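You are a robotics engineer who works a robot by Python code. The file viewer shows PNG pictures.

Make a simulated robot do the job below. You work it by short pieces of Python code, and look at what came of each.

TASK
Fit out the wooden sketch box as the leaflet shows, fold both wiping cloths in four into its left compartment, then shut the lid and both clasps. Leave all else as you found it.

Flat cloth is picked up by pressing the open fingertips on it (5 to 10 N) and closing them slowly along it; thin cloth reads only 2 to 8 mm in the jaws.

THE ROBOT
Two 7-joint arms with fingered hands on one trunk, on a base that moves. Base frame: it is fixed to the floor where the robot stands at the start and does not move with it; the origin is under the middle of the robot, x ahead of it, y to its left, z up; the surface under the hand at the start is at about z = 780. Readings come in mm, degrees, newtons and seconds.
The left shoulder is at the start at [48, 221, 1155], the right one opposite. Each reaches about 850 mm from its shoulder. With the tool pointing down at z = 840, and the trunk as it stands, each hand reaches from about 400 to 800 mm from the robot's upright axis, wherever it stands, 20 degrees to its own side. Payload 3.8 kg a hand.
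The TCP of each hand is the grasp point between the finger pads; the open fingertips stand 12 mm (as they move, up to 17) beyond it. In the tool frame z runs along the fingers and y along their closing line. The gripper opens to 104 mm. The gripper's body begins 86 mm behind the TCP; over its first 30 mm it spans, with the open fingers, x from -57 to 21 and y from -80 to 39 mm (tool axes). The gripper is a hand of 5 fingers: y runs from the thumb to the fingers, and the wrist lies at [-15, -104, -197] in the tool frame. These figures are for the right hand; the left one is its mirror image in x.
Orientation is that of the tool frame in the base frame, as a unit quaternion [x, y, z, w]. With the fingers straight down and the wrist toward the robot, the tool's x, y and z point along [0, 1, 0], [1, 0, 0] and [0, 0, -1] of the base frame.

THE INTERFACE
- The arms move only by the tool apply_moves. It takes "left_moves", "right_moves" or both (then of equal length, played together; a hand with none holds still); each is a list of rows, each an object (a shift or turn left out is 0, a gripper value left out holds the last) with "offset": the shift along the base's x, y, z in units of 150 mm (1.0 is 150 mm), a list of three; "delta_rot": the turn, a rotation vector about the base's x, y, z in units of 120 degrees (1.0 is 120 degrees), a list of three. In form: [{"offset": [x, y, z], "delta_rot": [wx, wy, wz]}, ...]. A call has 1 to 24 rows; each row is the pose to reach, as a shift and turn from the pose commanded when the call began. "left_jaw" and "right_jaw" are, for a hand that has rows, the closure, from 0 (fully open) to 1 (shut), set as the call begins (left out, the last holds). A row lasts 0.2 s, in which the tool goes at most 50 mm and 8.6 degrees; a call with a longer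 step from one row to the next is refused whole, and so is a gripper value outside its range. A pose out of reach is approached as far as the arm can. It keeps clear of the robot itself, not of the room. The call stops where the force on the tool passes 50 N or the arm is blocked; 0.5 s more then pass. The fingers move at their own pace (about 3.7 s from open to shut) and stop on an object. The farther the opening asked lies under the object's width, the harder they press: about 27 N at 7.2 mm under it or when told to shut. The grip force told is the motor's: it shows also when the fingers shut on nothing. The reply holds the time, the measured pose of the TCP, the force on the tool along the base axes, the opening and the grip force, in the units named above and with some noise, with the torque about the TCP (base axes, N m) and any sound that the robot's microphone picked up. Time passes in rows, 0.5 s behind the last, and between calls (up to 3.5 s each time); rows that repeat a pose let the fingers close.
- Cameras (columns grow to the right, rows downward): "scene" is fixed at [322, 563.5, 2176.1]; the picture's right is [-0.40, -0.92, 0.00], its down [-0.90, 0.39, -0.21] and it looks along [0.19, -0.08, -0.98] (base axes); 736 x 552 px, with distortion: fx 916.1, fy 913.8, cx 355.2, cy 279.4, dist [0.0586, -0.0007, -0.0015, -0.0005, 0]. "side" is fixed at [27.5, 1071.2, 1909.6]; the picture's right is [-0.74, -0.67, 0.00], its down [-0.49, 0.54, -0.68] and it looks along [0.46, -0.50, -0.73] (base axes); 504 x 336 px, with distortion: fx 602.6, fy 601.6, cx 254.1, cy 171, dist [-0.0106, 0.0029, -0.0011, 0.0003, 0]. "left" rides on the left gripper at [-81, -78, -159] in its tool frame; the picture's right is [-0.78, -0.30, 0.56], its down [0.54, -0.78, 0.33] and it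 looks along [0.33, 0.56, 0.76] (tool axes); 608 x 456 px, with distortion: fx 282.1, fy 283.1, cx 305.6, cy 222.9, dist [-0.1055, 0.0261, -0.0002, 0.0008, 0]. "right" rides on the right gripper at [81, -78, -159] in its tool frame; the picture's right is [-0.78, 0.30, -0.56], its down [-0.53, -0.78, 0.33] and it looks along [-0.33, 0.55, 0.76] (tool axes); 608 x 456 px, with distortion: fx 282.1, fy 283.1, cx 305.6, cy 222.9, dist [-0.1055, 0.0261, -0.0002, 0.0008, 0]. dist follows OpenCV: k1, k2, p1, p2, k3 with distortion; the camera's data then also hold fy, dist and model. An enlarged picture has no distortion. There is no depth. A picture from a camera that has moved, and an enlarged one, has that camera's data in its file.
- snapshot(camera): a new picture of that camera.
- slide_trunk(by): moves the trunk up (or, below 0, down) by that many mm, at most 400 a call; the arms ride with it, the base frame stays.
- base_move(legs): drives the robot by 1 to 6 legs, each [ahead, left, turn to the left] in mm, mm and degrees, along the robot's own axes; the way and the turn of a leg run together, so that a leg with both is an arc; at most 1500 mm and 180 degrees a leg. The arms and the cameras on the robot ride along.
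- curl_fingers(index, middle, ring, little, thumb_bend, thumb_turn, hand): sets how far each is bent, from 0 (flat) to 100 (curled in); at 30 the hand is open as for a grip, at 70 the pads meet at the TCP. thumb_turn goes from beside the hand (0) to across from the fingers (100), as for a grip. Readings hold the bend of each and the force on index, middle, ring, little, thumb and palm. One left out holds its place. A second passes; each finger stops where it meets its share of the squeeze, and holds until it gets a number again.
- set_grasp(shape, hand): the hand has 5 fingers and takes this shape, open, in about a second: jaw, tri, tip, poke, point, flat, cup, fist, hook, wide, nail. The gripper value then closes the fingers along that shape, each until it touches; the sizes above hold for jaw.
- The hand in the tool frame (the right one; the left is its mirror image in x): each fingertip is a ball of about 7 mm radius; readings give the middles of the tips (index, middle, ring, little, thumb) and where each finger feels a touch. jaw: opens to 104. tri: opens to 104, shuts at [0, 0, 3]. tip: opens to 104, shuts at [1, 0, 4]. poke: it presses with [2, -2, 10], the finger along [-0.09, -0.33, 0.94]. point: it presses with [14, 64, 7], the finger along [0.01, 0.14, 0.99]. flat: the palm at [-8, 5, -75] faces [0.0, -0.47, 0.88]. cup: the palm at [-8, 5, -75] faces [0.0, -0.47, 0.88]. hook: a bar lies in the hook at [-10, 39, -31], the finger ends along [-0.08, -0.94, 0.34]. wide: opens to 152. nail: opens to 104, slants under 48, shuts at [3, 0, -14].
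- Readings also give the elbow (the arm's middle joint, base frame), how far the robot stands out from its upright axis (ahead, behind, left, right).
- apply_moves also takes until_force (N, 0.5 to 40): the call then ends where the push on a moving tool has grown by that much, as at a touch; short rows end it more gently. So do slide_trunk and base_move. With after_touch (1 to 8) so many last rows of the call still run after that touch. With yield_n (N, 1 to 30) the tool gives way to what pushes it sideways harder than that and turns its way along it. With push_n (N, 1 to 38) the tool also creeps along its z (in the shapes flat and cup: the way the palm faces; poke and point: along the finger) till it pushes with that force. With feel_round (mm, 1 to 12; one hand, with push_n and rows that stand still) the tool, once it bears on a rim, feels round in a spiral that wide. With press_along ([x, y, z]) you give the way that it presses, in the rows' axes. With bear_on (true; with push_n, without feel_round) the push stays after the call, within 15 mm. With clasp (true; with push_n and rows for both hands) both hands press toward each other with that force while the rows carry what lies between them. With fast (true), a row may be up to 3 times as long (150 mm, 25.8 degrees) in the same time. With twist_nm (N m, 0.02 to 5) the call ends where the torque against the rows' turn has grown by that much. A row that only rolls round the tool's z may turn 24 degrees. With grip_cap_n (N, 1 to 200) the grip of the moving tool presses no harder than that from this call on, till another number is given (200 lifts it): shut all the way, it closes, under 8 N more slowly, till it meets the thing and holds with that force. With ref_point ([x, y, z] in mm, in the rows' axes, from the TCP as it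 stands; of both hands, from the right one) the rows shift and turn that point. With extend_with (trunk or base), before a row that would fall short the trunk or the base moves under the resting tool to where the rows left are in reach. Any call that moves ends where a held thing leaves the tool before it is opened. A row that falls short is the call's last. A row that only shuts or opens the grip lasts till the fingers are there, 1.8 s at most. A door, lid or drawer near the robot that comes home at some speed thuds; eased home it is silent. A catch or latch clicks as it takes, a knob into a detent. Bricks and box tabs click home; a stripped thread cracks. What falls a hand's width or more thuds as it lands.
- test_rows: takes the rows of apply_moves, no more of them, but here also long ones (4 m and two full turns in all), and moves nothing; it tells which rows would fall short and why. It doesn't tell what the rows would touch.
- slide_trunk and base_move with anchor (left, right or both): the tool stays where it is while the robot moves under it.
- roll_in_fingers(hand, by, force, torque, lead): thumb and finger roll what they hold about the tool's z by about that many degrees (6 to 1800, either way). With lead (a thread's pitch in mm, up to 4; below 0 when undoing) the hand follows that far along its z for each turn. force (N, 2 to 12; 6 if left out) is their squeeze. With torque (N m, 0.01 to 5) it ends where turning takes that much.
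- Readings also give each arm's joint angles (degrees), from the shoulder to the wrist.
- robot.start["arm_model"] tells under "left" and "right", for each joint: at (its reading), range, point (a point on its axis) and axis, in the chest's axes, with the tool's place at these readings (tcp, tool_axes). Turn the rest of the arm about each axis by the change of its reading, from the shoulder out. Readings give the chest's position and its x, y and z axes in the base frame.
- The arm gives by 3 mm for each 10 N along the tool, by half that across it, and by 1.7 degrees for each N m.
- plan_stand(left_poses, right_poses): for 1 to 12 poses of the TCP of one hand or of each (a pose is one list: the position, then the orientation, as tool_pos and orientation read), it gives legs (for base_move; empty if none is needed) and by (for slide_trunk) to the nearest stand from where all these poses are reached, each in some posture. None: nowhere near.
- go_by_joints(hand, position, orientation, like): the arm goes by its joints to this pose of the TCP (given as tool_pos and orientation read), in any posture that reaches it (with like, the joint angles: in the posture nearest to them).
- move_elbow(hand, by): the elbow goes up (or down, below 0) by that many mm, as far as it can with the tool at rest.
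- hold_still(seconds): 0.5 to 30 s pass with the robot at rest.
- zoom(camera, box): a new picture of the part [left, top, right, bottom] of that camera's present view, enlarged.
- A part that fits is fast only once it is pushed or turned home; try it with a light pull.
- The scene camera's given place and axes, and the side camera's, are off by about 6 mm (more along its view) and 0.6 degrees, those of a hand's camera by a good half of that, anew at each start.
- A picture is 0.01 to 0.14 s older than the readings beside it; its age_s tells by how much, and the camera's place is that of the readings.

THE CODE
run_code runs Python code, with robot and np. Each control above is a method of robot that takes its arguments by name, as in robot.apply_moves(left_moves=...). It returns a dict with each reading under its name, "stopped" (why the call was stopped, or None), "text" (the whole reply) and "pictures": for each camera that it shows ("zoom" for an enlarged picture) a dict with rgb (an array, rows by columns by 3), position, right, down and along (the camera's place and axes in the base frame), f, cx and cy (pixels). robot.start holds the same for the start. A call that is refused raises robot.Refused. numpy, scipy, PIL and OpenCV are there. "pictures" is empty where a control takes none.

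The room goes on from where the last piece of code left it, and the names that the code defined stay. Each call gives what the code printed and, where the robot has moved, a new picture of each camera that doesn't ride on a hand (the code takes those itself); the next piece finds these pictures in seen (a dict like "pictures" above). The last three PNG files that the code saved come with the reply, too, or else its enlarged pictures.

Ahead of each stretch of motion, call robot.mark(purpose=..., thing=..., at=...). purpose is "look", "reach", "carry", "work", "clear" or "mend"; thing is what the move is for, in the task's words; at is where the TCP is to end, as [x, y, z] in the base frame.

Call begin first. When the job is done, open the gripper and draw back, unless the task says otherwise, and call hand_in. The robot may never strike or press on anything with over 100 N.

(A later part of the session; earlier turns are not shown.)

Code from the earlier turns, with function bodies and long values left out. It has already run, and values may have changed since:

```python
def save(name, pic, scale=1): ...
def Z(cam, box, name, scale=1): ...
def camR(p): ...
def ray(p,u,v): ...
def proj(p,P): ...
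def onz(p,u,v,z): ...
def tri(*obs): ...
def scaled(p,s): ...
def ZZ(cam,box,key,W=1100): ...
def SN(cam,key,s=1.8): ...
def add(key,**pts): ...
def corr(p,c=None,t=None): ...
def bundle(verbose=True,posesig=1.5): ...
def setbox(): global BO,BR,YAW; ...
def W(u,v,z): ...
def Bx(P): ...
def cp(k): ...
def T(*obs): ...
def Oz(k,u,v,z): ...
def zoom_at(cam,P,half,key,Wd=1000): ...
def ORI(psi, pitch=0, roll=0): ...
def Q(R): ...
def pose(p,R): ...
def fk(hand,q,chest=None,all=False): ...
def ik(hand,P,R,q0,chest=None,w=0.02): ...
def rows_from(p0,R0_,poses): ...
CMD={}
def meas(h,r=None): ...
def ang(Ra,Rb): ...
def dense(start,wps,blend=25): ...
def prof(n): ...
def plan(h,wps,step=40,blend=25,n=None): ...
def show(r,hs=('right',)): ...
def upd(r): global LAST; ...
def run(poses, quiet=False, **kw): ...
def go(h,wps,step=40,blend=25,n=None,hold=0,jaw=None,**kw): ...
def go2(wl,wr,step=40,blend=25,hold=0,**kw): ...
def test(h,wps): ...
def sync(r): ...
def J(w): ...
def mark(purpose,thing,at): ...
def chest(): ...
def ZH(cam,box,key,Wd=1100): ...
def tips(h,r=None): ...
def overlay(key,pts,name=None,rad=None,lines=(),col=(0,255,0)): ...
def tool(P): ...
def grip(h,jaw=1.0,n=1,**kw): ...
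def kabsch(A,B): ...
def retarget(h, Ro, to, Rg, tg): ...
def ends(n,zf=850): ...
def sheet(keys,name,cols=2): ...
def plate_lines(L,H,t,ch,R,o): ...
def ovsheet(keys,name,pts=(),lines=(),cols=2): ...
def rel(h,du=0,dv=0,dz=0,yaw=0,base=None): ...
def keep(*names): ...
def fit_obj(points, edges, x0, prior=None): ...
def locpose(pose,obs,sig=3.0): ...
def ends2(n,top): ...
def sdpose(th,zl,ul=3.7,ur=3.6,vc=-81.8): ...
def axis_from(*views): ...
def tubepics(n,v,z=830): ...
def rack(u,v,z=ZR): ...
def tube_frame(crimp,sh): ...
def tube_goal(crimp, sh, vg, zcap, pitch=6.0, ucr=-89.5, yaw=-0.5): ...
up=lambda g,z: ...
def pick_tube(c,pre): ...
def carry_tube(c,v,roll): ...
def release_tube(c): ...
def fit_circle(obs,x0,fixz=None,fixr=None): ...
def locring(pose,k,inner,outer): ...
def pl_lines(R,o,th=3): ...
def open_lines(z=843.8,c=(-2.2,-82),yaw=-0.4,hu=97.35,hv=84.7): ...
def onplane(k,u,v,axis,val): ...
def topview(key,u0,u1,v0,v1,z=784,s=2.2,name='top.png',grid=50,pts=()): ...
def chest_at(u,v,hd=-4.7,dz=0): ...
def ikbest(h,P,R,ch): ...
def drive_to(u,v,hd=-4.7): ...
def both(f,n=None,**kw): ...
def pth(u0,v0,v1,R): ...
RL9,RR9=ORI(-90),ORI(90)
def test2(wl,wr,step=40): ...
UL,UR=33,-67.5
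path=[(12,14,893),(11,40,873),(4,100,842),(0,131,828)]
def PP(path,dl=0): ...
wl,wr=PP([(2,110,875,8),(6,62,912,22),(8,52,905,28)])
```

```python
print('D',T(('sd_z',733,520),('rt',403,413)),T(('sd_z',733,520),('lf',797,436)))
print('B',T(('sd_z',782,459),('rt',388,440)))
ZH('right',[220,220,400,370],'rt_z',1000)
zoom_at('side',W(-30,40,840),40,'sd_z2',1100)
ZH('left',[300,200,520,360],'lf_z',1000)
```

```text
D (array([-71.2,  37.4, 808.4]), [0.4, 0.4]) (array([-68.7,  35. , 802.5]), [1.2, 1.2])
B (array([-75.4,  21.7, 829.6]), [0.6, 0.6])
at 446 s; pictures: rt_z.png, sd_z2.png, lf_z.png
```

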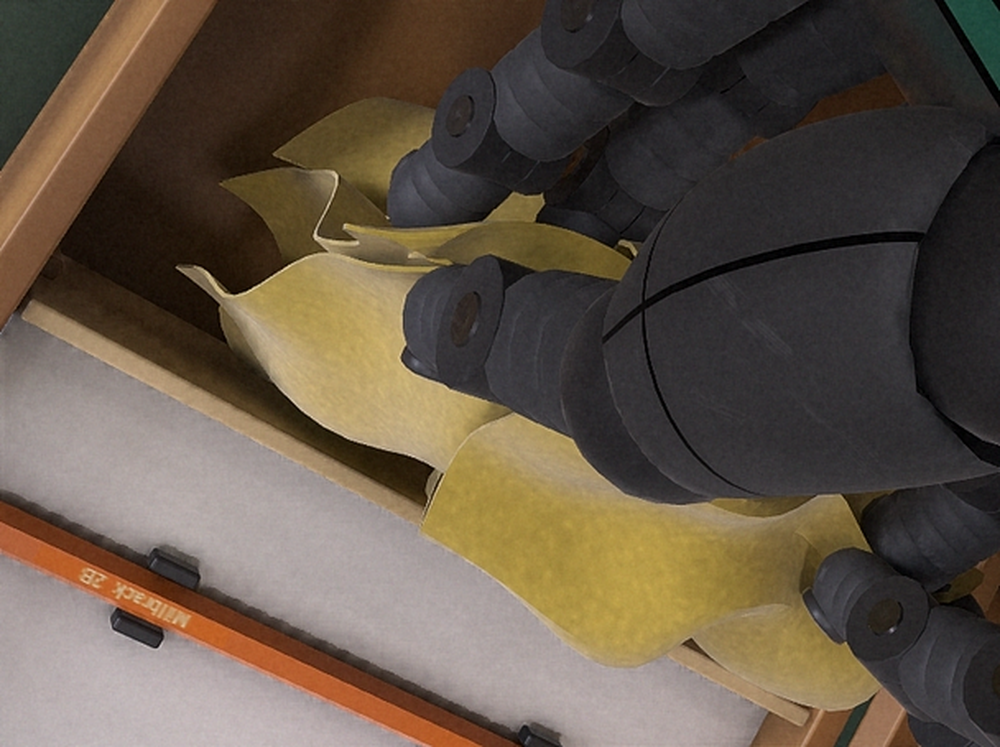

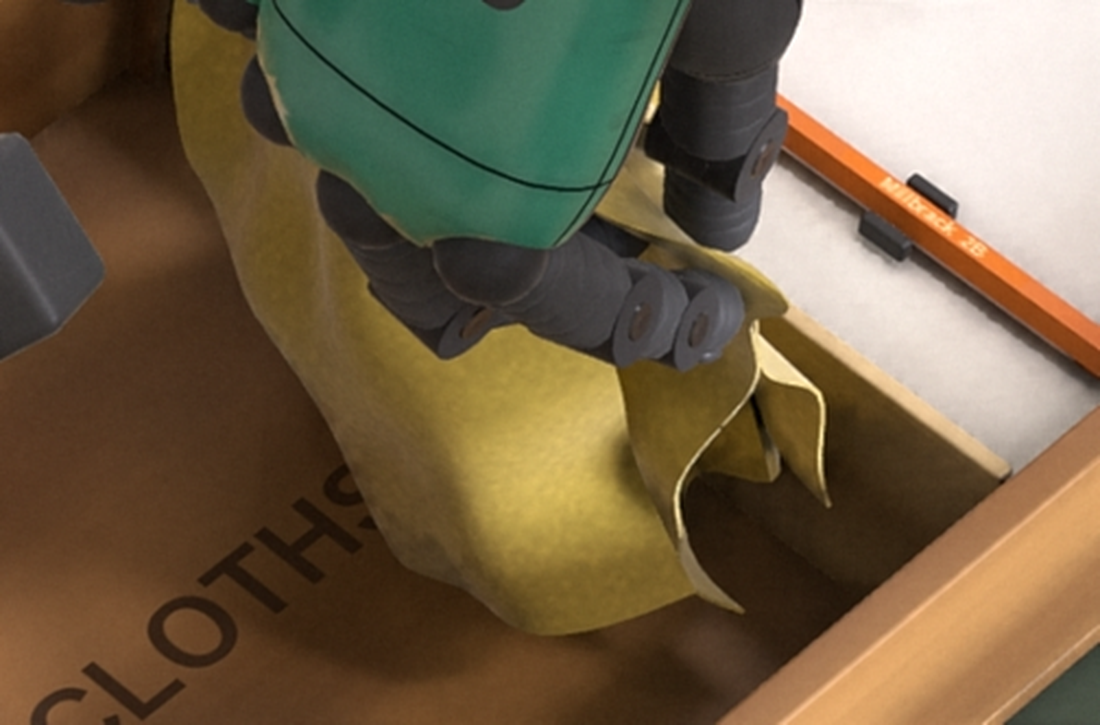

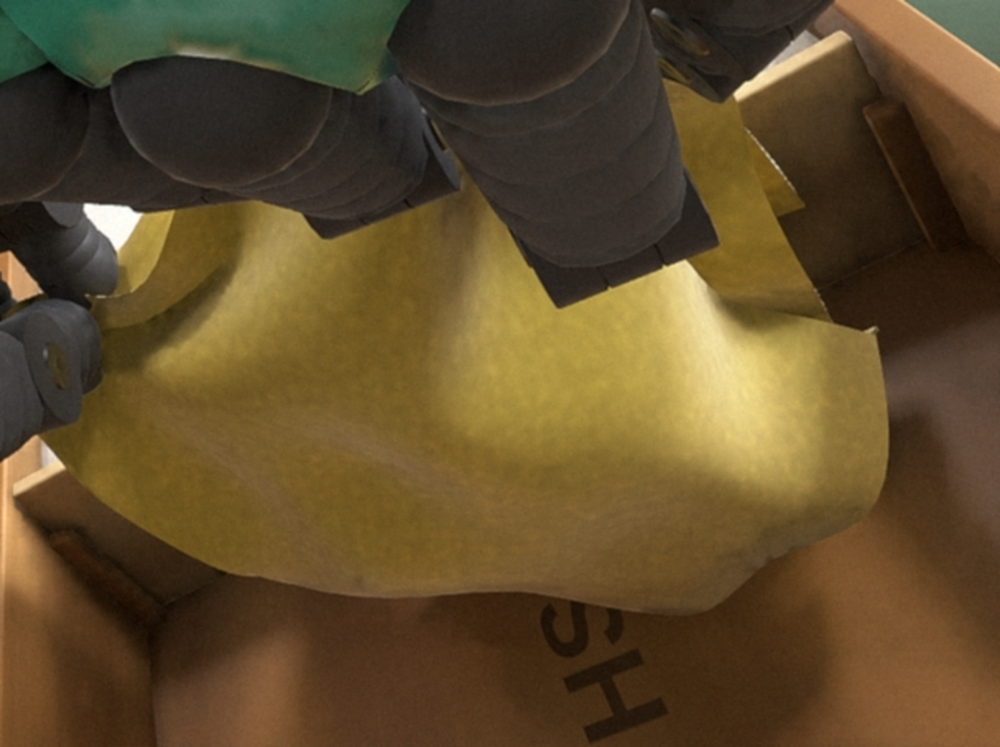

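```python
wl,wr=PP([(10,38,895,31),(8,58,872,33),(3,94,853,33)])
r=go2(wl,wr,step=14,blend=10)
zoom_at('side',W(-10,70,830),60,'sd_z',1100)
q=SN('right','rt',1.6); q=SN('left','lf',1.6)
```

```text
left box [ 35.6  93.8 852.7] err [-0.4 -0.1 -0.3] [-0.1  0.1  0.1] F [-1.3  0.7  0.5] T [-0.01, -0.02, 0.03] w 1.2 g 16.2 ff [0.0, 0.0, 0.0, 0.0, 0.0, 0.0] q [73.6, 22.2, -62.0, 85.3, 109.7, -48.1, -53.5]
right box [-64.5  94.9 852.8] err [-0.  -0.1 -0.2] [ 0.1 -0.1  0.1] F [ 0.8 -0.5 -1. ] T [0.01, 0.02, -0.03] w 0.0 g 15.6 ff [0.0, 0.0, 0.0, 0.1, 0.0, 0.0] q [108.3, 45.9, -89.0, 116.5, 94.7, -88.0, -18.8]
t 447.9 stopped None []
at 448 s; pictures: scene, side, sd_z.png, rt.png, lf.png
```

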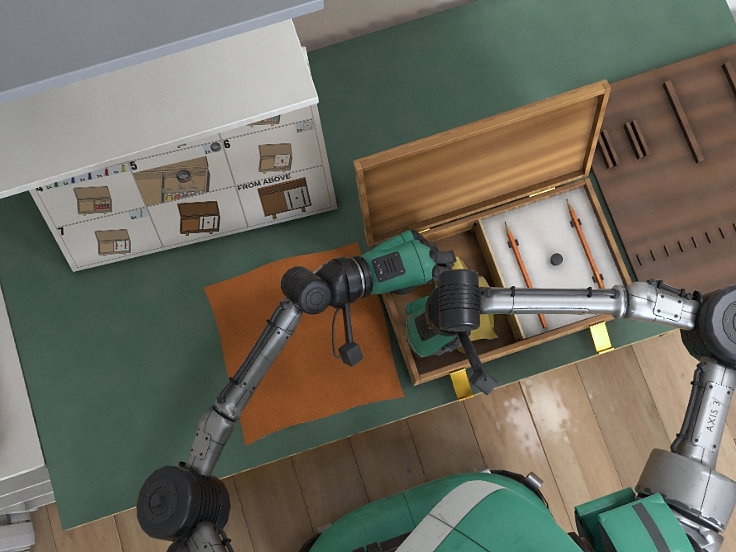

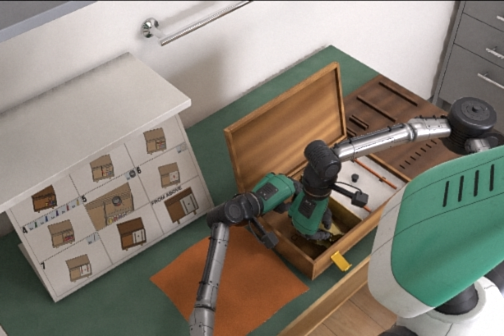

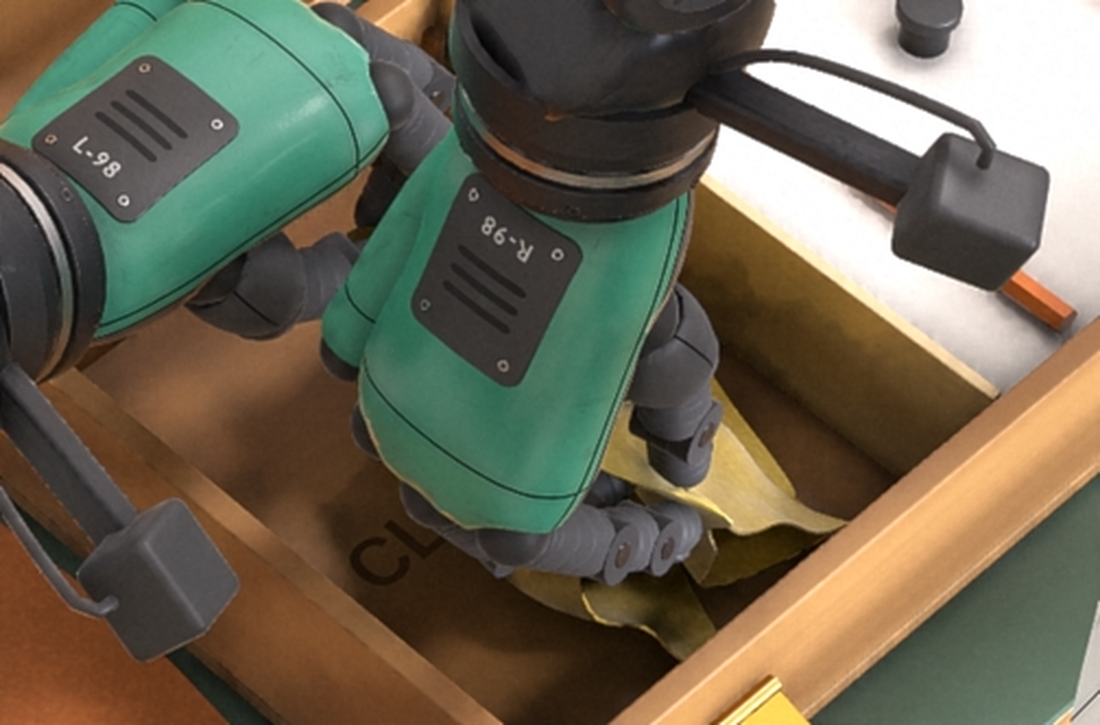

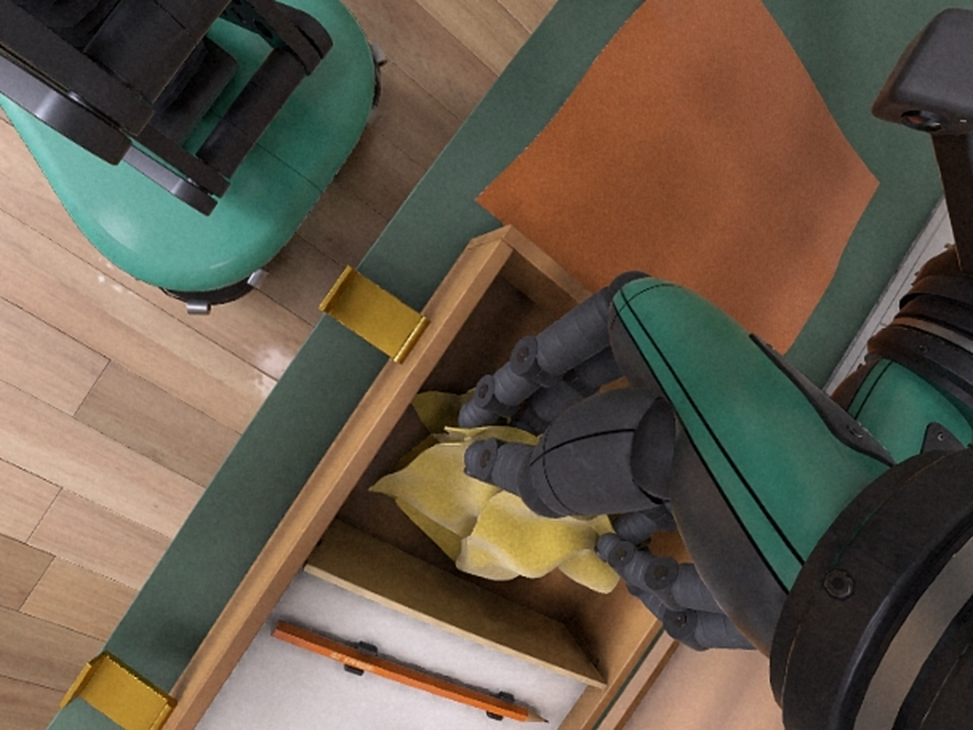

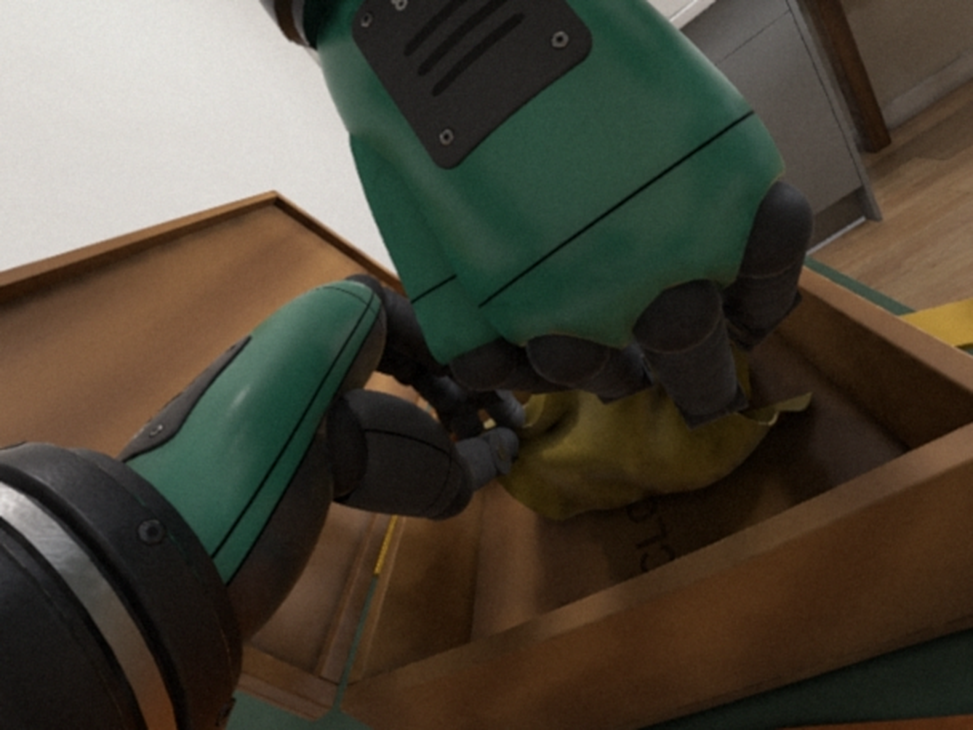

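```python
wl,wr=PP([(2,101,841,25)])
r=go2(wl,wr,step=7)
mark('clear','yellow cloth',W(UR,130,930))
r=both(lambda h:[CMD[h]]*4,left_jaw=J(26),right_jaw=J(28))
zoom_at('side',W(-10,70,830),60,'sd_z',1100)
wl,wr=PP([(2,116,872,25),(0,140,930,15)])
r=go2(wl,wr,step=22)
zoom_at('side',W(-10,80,800),60,'sd_z2',1100)
q=SN('right','rt',1.6); q=SN('left','lf',1.6)
```

```text
left box [ 35.  100.2 840.7] err [-0.1 -0.8 -0.3] [ 0.  -0.1  0.1] F [-1.   0.8  0.7] T [-0.01, 0.0, 0.0] w 1.2 g 15.9 ff [0.0, 0.0, 0.0, 0.0, 0.0, 0.0] q [78.9, 22.3, -67.3, 85.1, 105.5, -50.0, -47.1]
right box [-65.6 100.9 841.1] err [-0.2 -1.1  0.1] [-0.1  0.   0. ] F [ 0.9 -0.4 -0.8] T [-0.01, 0.04, -0.02] w 0.0 g 16.2 ff [0.0, 0.0, 0.0, 0.1, 0.1, 0.0] q [104.7, 50.4, -87.2, 118.3, 95.4, -81.2, -21.8]
t 450.0 stopped None []
left box [ 35.3 100.2 840.9] err [ 0.2 -0.8 -0.1] [ 0.  -0.2  0.1] F [-0.1  0.4  0.2] T [-0.02, -0.02, 0.01] w 26.5 g 0.1 ff [0.0, 0.0, 0.0, 0.1, 0.0, 0.0] q [78.9, 22.3, -67.2, 85.1, 105.5, -49.9, -47.2]
right box [-65.7 100.9 841.2] err [-0.3 -1.   0.2] [-0.1 -0.1  0. ] F [ 0.  -0.1 -0.3] T [0.0, 0.02, -0.02] w 29.6 g 0.1 ff [0.1, 0.1, 0.1, 0.0, 0.1, 0.0] q [104.7, 50.4, -87.2, 118.3, 95.4, -81.2, -21.8]
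t 451.6 stopped None []
left box [ 32.9 138.8 929.8] err [-0.2 -1.2 -0.2] [-0.1 -0.  -0. ] F [-0.5  0.1 -0.1] T [-0.04, -0.06, 0.04] w 26.5 g 0.0 ff [0.1, 0.0, 0.1, 0.0, 0.0, 0.0] q [93.0, 25.1, -67.2, 87.9, 105.8, -62.5, -34.7]
right box [-67.6 140.1 929.8] err [-0.2 -0.9 -0.2] [ 0.2 -0.2  0.1] F [-0.1  0.  -0.6] T [0.0, 0.0, -0.02] w 29.6 g 0.0 ff [0.1, 0.0, 0.0, 0.1, 0.0, 0.0] q [108.3, 48.5, -76.9, 115.8, 106.7, -82.2, -20.6]
t 453.4 stopped None []
at 453 s; pictures: scene, side, sd_z2.png, rt.png, lf.png
```

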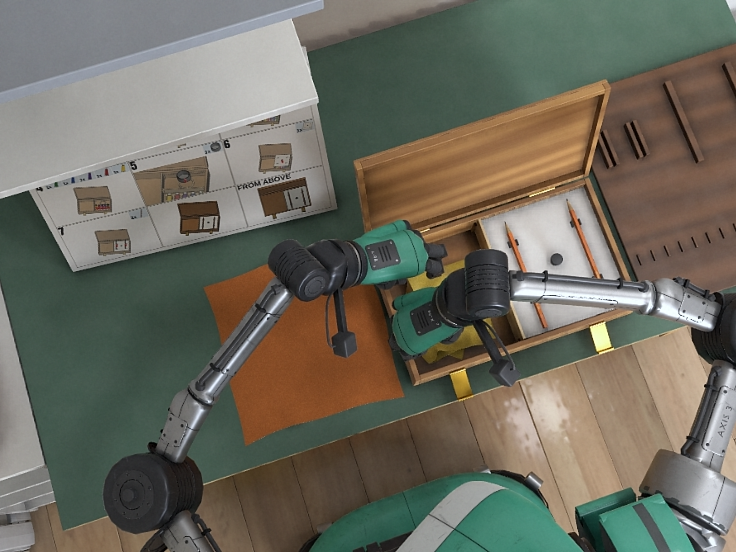

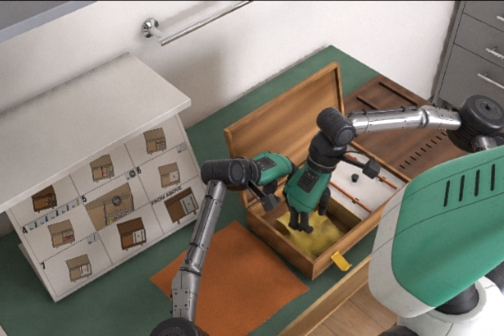

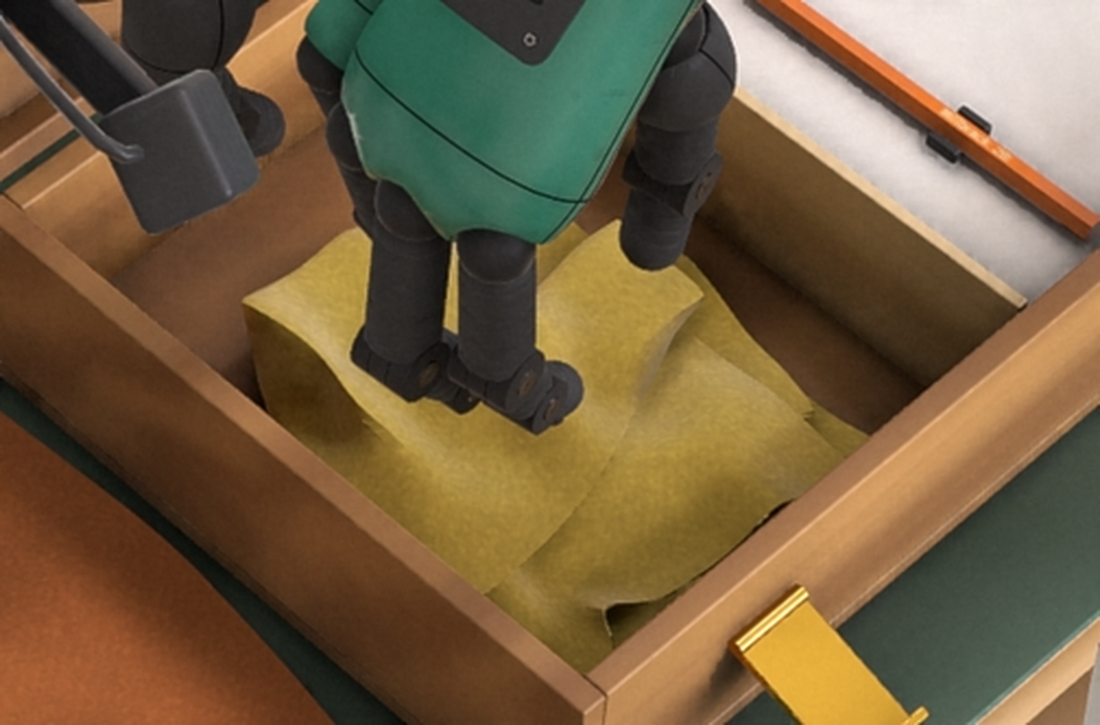

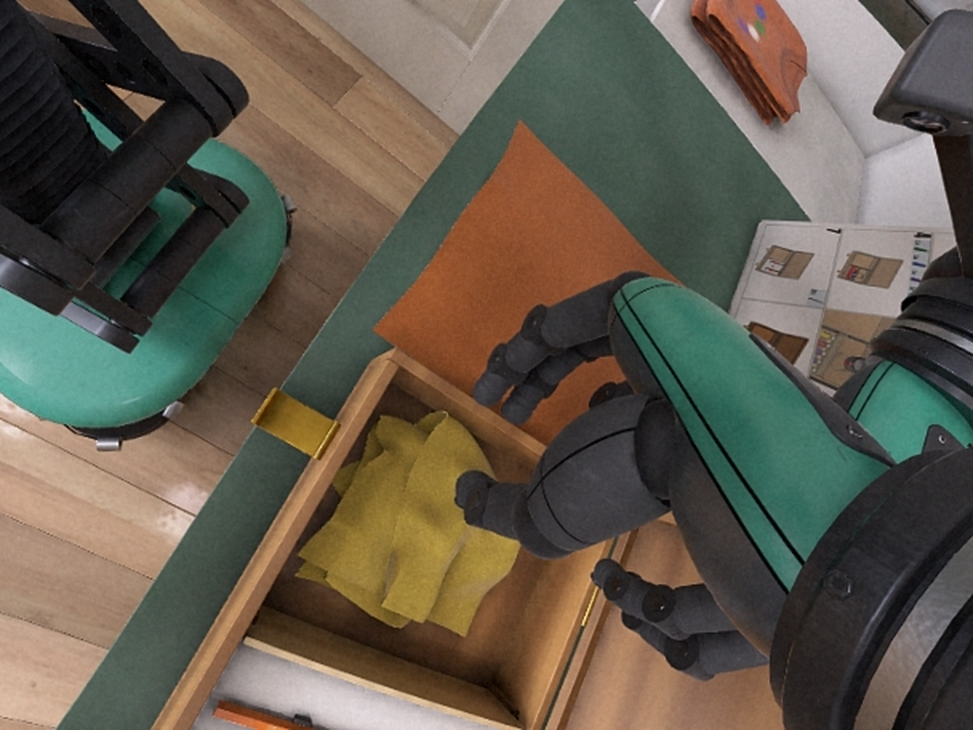

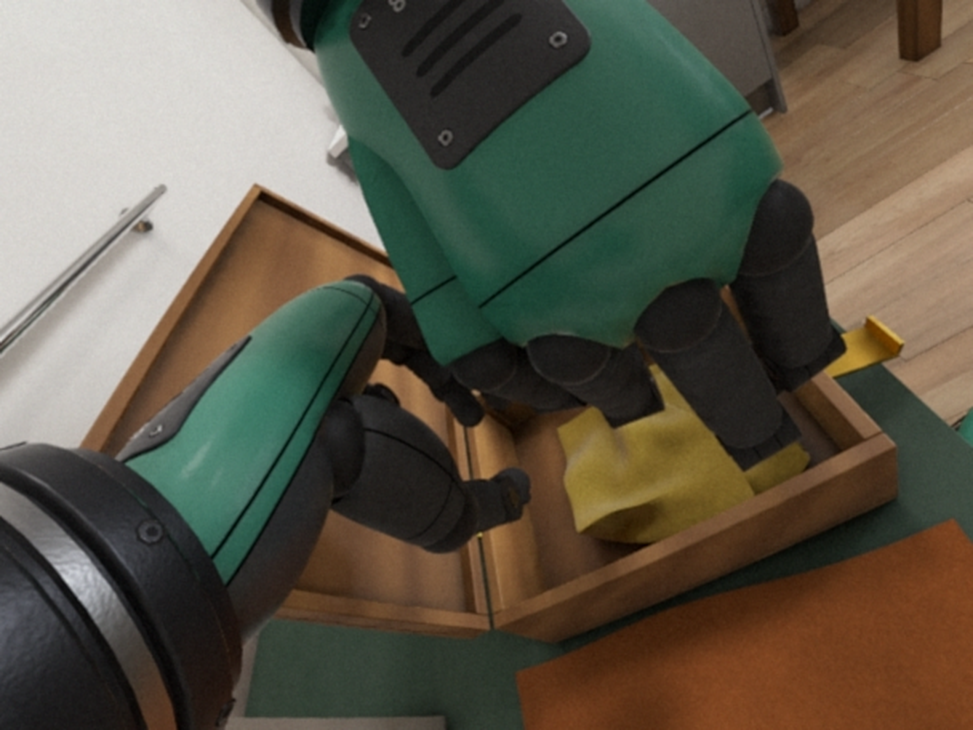

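```python
ZH('right',[160,235,350,410],'rt_z',1000)
a=topview('rt_z',-110,70,0,180,z=798,s=5,name='t1.png',grid=20)
ZH('left',[330,215,530,355],'lf_z',1000)
```

```text
at 453 s; pictures: rt_z.png, t1.png, lf_z.png
```

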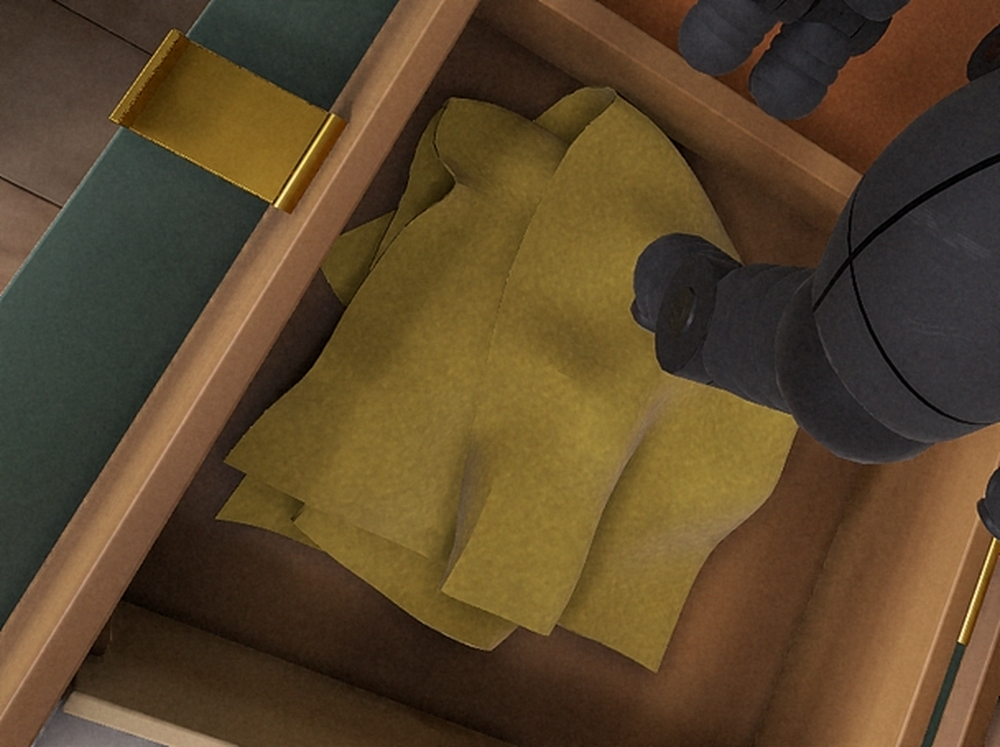

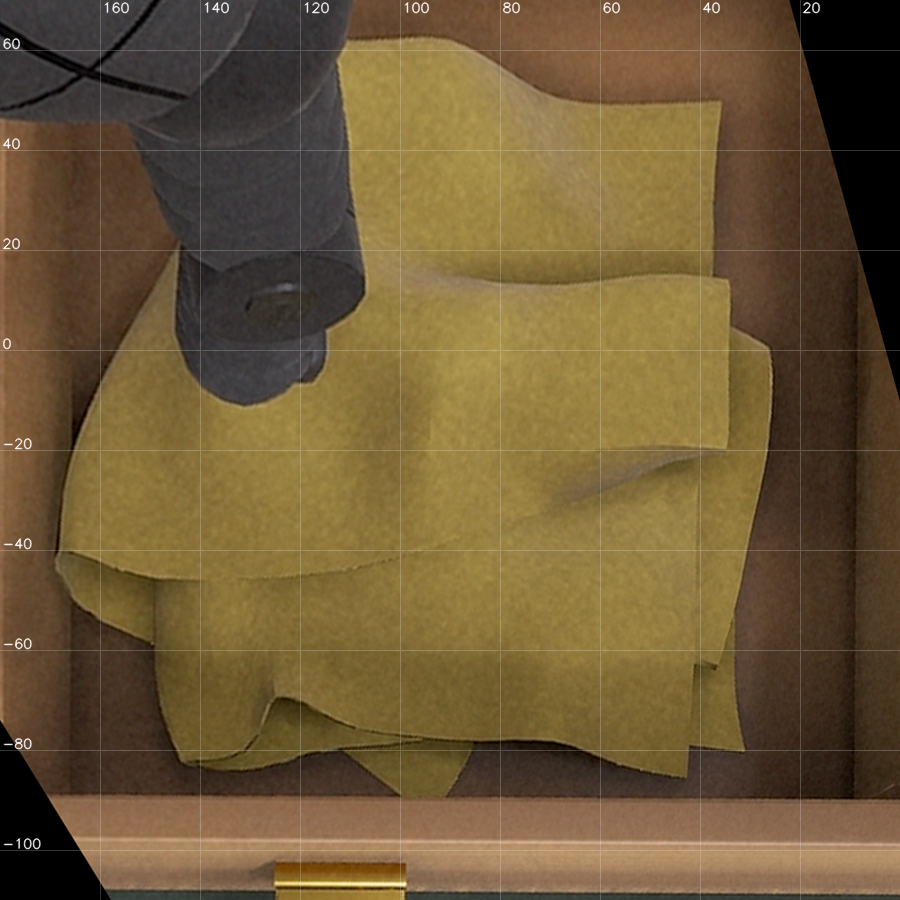

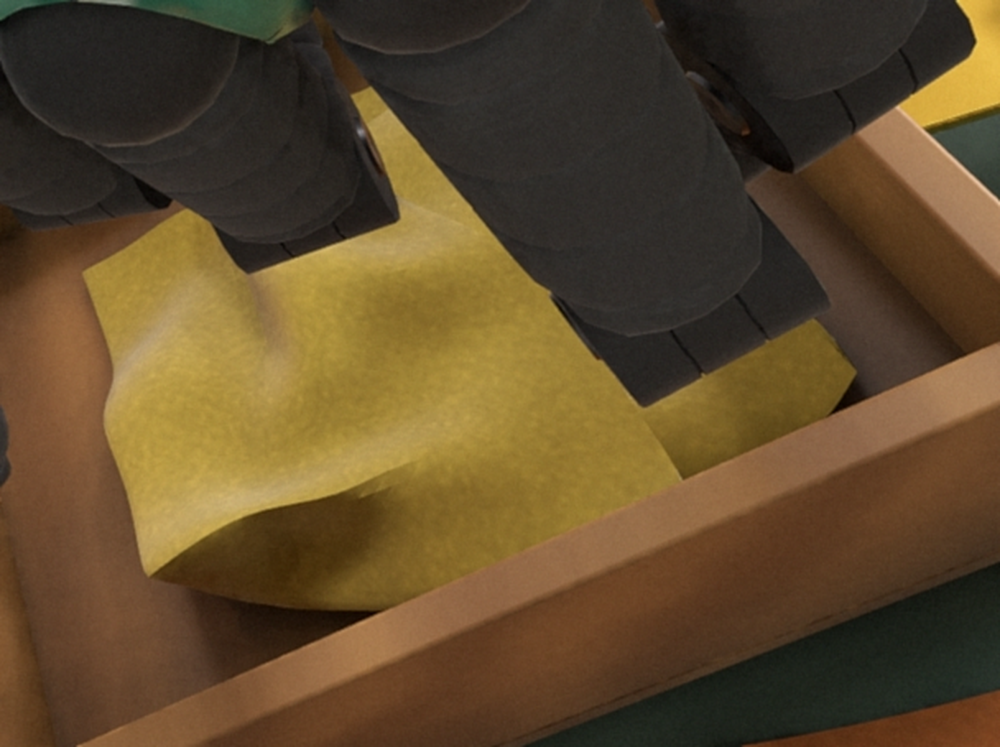

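```python
def model(O,Rr,L,A,B,C,D,M1,M2):
    G=np.zeros((10,10,2))
    for i in range(10):
        for j in range(10):
            if i<=5: s=(5-i)/5; M=M1; e=(A,B)
            else: s=(i-5)/4; M=M2; e=(D,C)
            if j<=5: t=(5-j)/5; E=L; K=e[0]
            else: t=(j-5)/4; E=Rr; K=e[1]
            G[i,j]=(1-s)*(1-t)*np.array(O)+s*(1-t)*np.array(M)+(1-s)*t*np.array(E)+s*t*np.array(K)
    d1=np.linalg.norm(G-G[::-1],axis=2); d2=np.linalg.norm(G-G[:,::-1],axis=2)
    return d1.mean().round(),d1.max().round(),d2.mean().round(),d2.max().round()
print(model((45,130),(50,36),(0,26),(-80,31),(-85,42),(-20,35),(-95,95),(-83,143),(-45,145)))
print(model((45,130),(50,36),(0,26),(-80,31),(-85,42),(-58,38),(-95,95),(-83,143),(-45,145)))
print(model((0,0),(0,-111),(0,-139),(-139,-139),(-139,-111),(-111,-111),(-111,-139),(-139,0),(-111,0)))
```

```text
(np.float64(34.0), np.float64(66.0), np.float64(32.0), np.float64(96.0))
(np.float64(29.0), np.float64(66.0), np.float64(27.0), np.float64(68.0))
(np.float64(28.0), np.float64(28.0), np.float64(28.0), np.float64(28.0))
at 453 s; pictures: none, as the robot has not moved
```

```python
mark('mend','yellow cloth',W(-88,97,800))
wl=[(W(40,230,935),ORI(-90,0,-8)),(W(118,322,870),RL9)]
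wr=[(W(-80,104,905),ORI(90,5,0))]
r=go2(wl,wr,step=35)
r=robot.set_grasp(shape='poke',hand='right'); upd(r); print(r['right_fingertips'])
zoom_at('scene',W(-20,90,800),90,'sc_z',1100)
ZH('right',[160,235,380,440],'rt_z',1000)
zoom_at('side',W(-10,80,800),60,'sd_z2',1100)
```

```text
left box [117.9 321.5 869.9] err [-0.1 -0.5 -0.1] [-0.1 -0.1  0.1] F [-0.4  0.1  0.1] T [-0.03, -0.06, 0.01] w 26.5 g 0.1 ff [0.0, 0.1, 0.0, 0.0, 0.0, 0.0] q [94.1, 31.9, -68.1, 68.2, 106.1, -80.6, -57.0]
right box [-80.5 103.3 905.4] err [-0.5 -0.6  0.4] [ 0.3  0.  -0. ] F [-0.3  0.1 -0.3] T [0.0, -0.02, -0.04] w 29.6 g 0.1 ff [0.1, 0.0, 0.0, 0.0, 0.0, 0.1] q [98.5, 64.6, -73.9, 119.4, 117.7, -72.0, -34.8]
t 455.6 stopped None []
[[1.7, 4.8, 4.2], [-9.0, -3.7, -43.1], [-24.2, -7.2, -48.6], [-38.5, -7.8, -56.3], [10.2, 1.8, -39.4]]
at 457 s; pictures: scene, side, sc_z.png, rt_z.png, sd_z2.png
```

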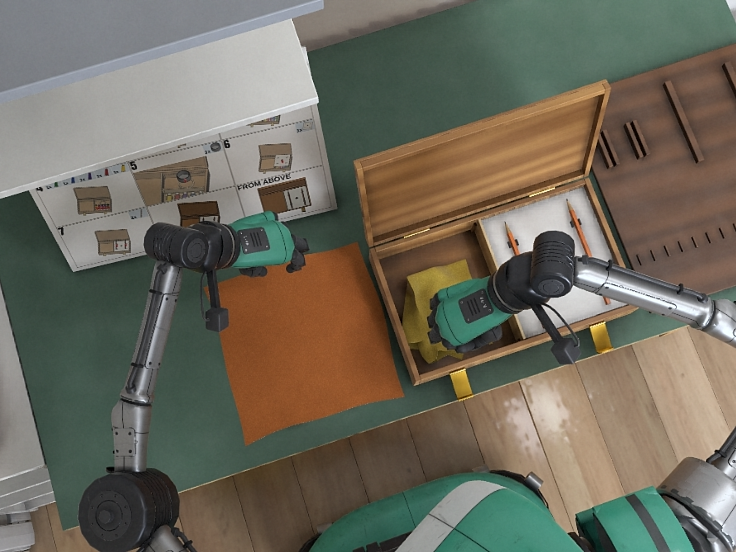

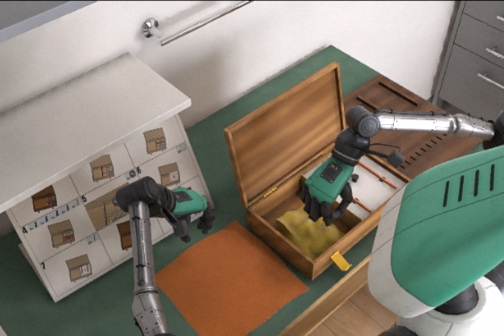

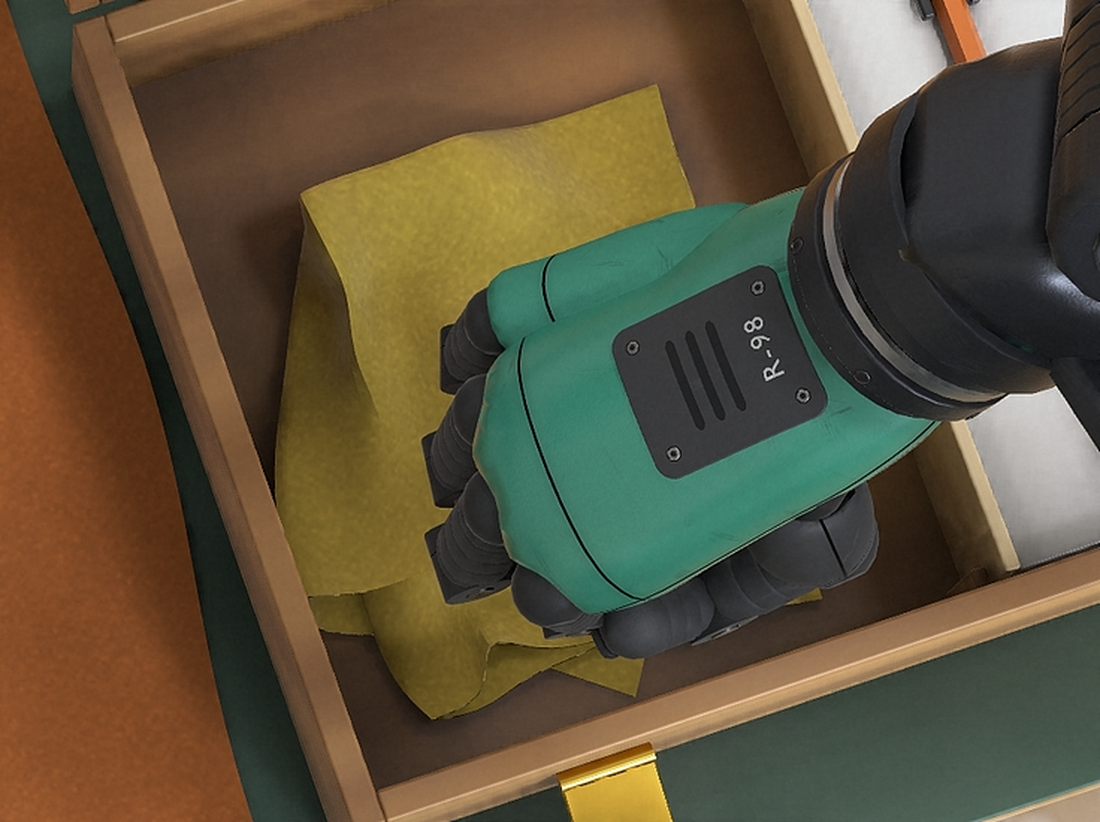

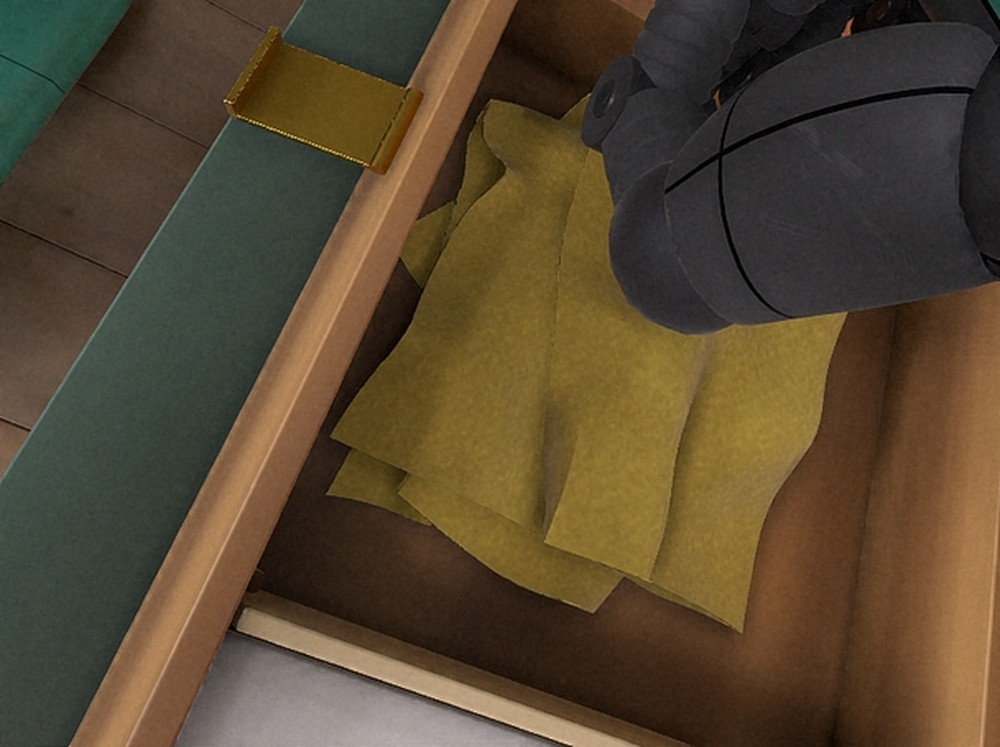

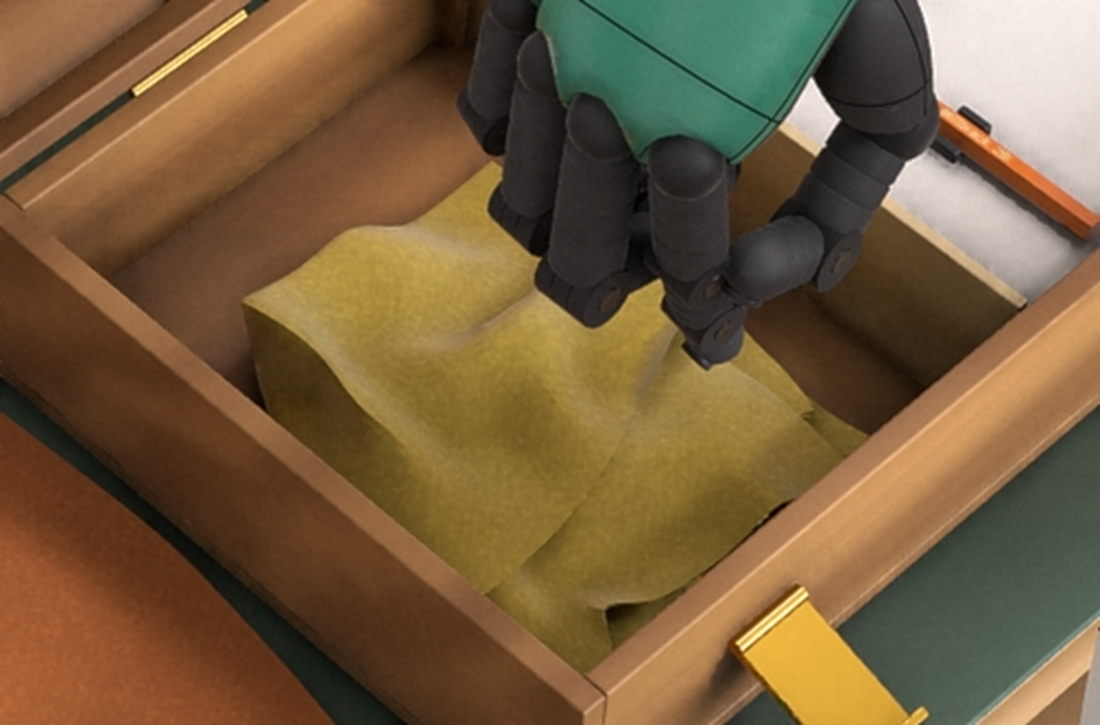

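```python
print('D tip',Oz('sc_z',637,697,789), 'D base',Oz('sc_z',552,668,789),Oz('sc_z',642,660,789))
print('O',T(('sc_z',301,193),('sd_z2',244,299)))
print('R',T(('sc_z',658,85),('rt_z',742,632)),T(('sc_z',658,85),('sd_z2',497,161)))
print('M1',T(('sc_z',433,718),('rt_z',490,100)))
print('bump',T(('sc_z',490,645),('rt_z',505,172)),T(('sc_z',490,645),('sd_z2',603,607)))
print('wall in',Oz('sc_z',378,792,843.8),Oz('sc_z',1090,550,843.8),Oz('rt_z',283,540,843.8),Oz('rt_z',500,30,843.8))
for z in(795,805,815): print(z,'C',Oz('rt_z',545,542,z),'ridge',Oz('rt_z',650,580,z),'B',Oz('rt_z',330,436,z),'A',Oz('rt_z',327,495,z),'L',Oz('rt_z',596,612,z))
a=topview('sc_z',-115,70,0,180,z=792,s=5,name='t1.png',grid=20)
```

```text
D tip [-92.4  93.2 789. ] D base [-78.7 110.8 789. ] [-84.1  88.8 789. ]
O (array([ 49.7, 133.1, 821. ]), [0.3, 0.3])
R (array([ 52.6,  34.2, 792.6]), [0.4, 0.4]) (array([ 52.1,  34.3, 792.8]), [0.5, 0.5])
M1 (array([-81.3, 143.5, 792.1]), [0.2, 0.2])
bump (array([-68.6, 124. , 794.2]), [0.3, 0.3]) (array([-69.4, 124.8, 800. ]), [0.0, 0.0])
wall in [-98.4 167.5 843.8] [-98.9 -14.3 843.8] [-96.3  17.6 843.8] [-99.2 140.3 843.8]
795 C [-18.   36.3 795. ] ridge [ 17.   37.2 795. ] B [-85.   40.3 795. ] A [-79.5  28.2 795. ] L [  2.9  25.5 795. ]
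805 C [-22.7  35.8 805. ] ridge [ 10.9  36.7 805. ] B [-87.3  39.7 805. ] A [-82.  28. 805.] L [ -2.6  25.4 805. ]
815 C [-27.5  35.3 815. ] ridge [  4.9  36.2 815. ] B [-89.6  39.  815. ] A [-84.5  27.8 815. ] L [ -8.1  25.3 815. ]
at 457 s; pictures: t1.png
```

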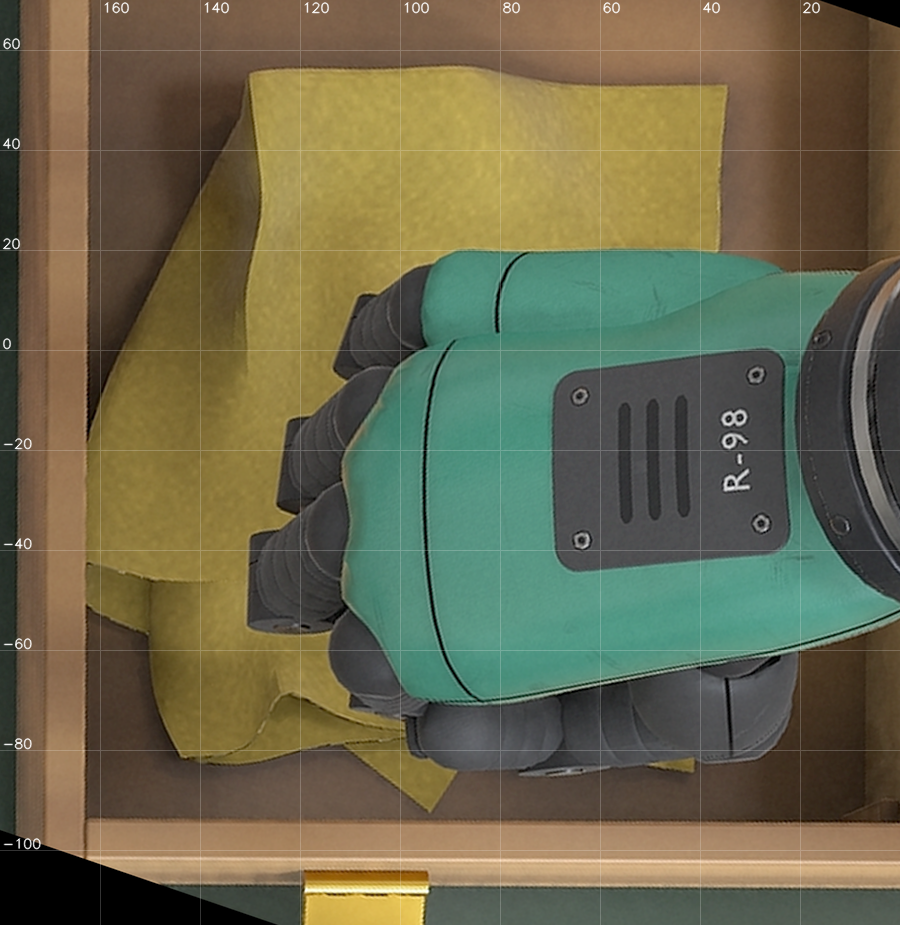

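```python
RP=ORI(90,20,0)
def poke_at(u,v,z,R): return (W(u,v,z)-R@np.array([1.7,4.8,4.2]),R)   # centre of the index ball
r=go('right',[poke_at(-78,97,850,ORI(90,16,0)),poke_at(-84.5,96,806,RP)],step=22)
print(Bx(tips('right')[0]),Bx(tips('right')[4]))
zoom_at('scene',W(-70,90,800),45,'sc_z',1000)
ZH('right',[220,200,380,340],'rt_z',1000)
```

```text
right box [-81.4  90.9 809.3] err [ 0.  -0.3 -0.1] [-0.1  0.3 -0. ] F [ 0.1  0.1 -0.2] T [-0.03, 0.03, -0.01] w 0.0 g 0.1 ff [0.1, 0.1, 0.1, 0.0, 0.0, 0.1] q [88.7, 59.9, -80.7, 107.6, 120.3, -73.3, -42.2]
t 459.0 stopped None []
[-85.2  91.2 807.5] [-73.3  88.3 850.7]
at 459 s; pictures: scene, side, sc_z.png, rt_z.png
```

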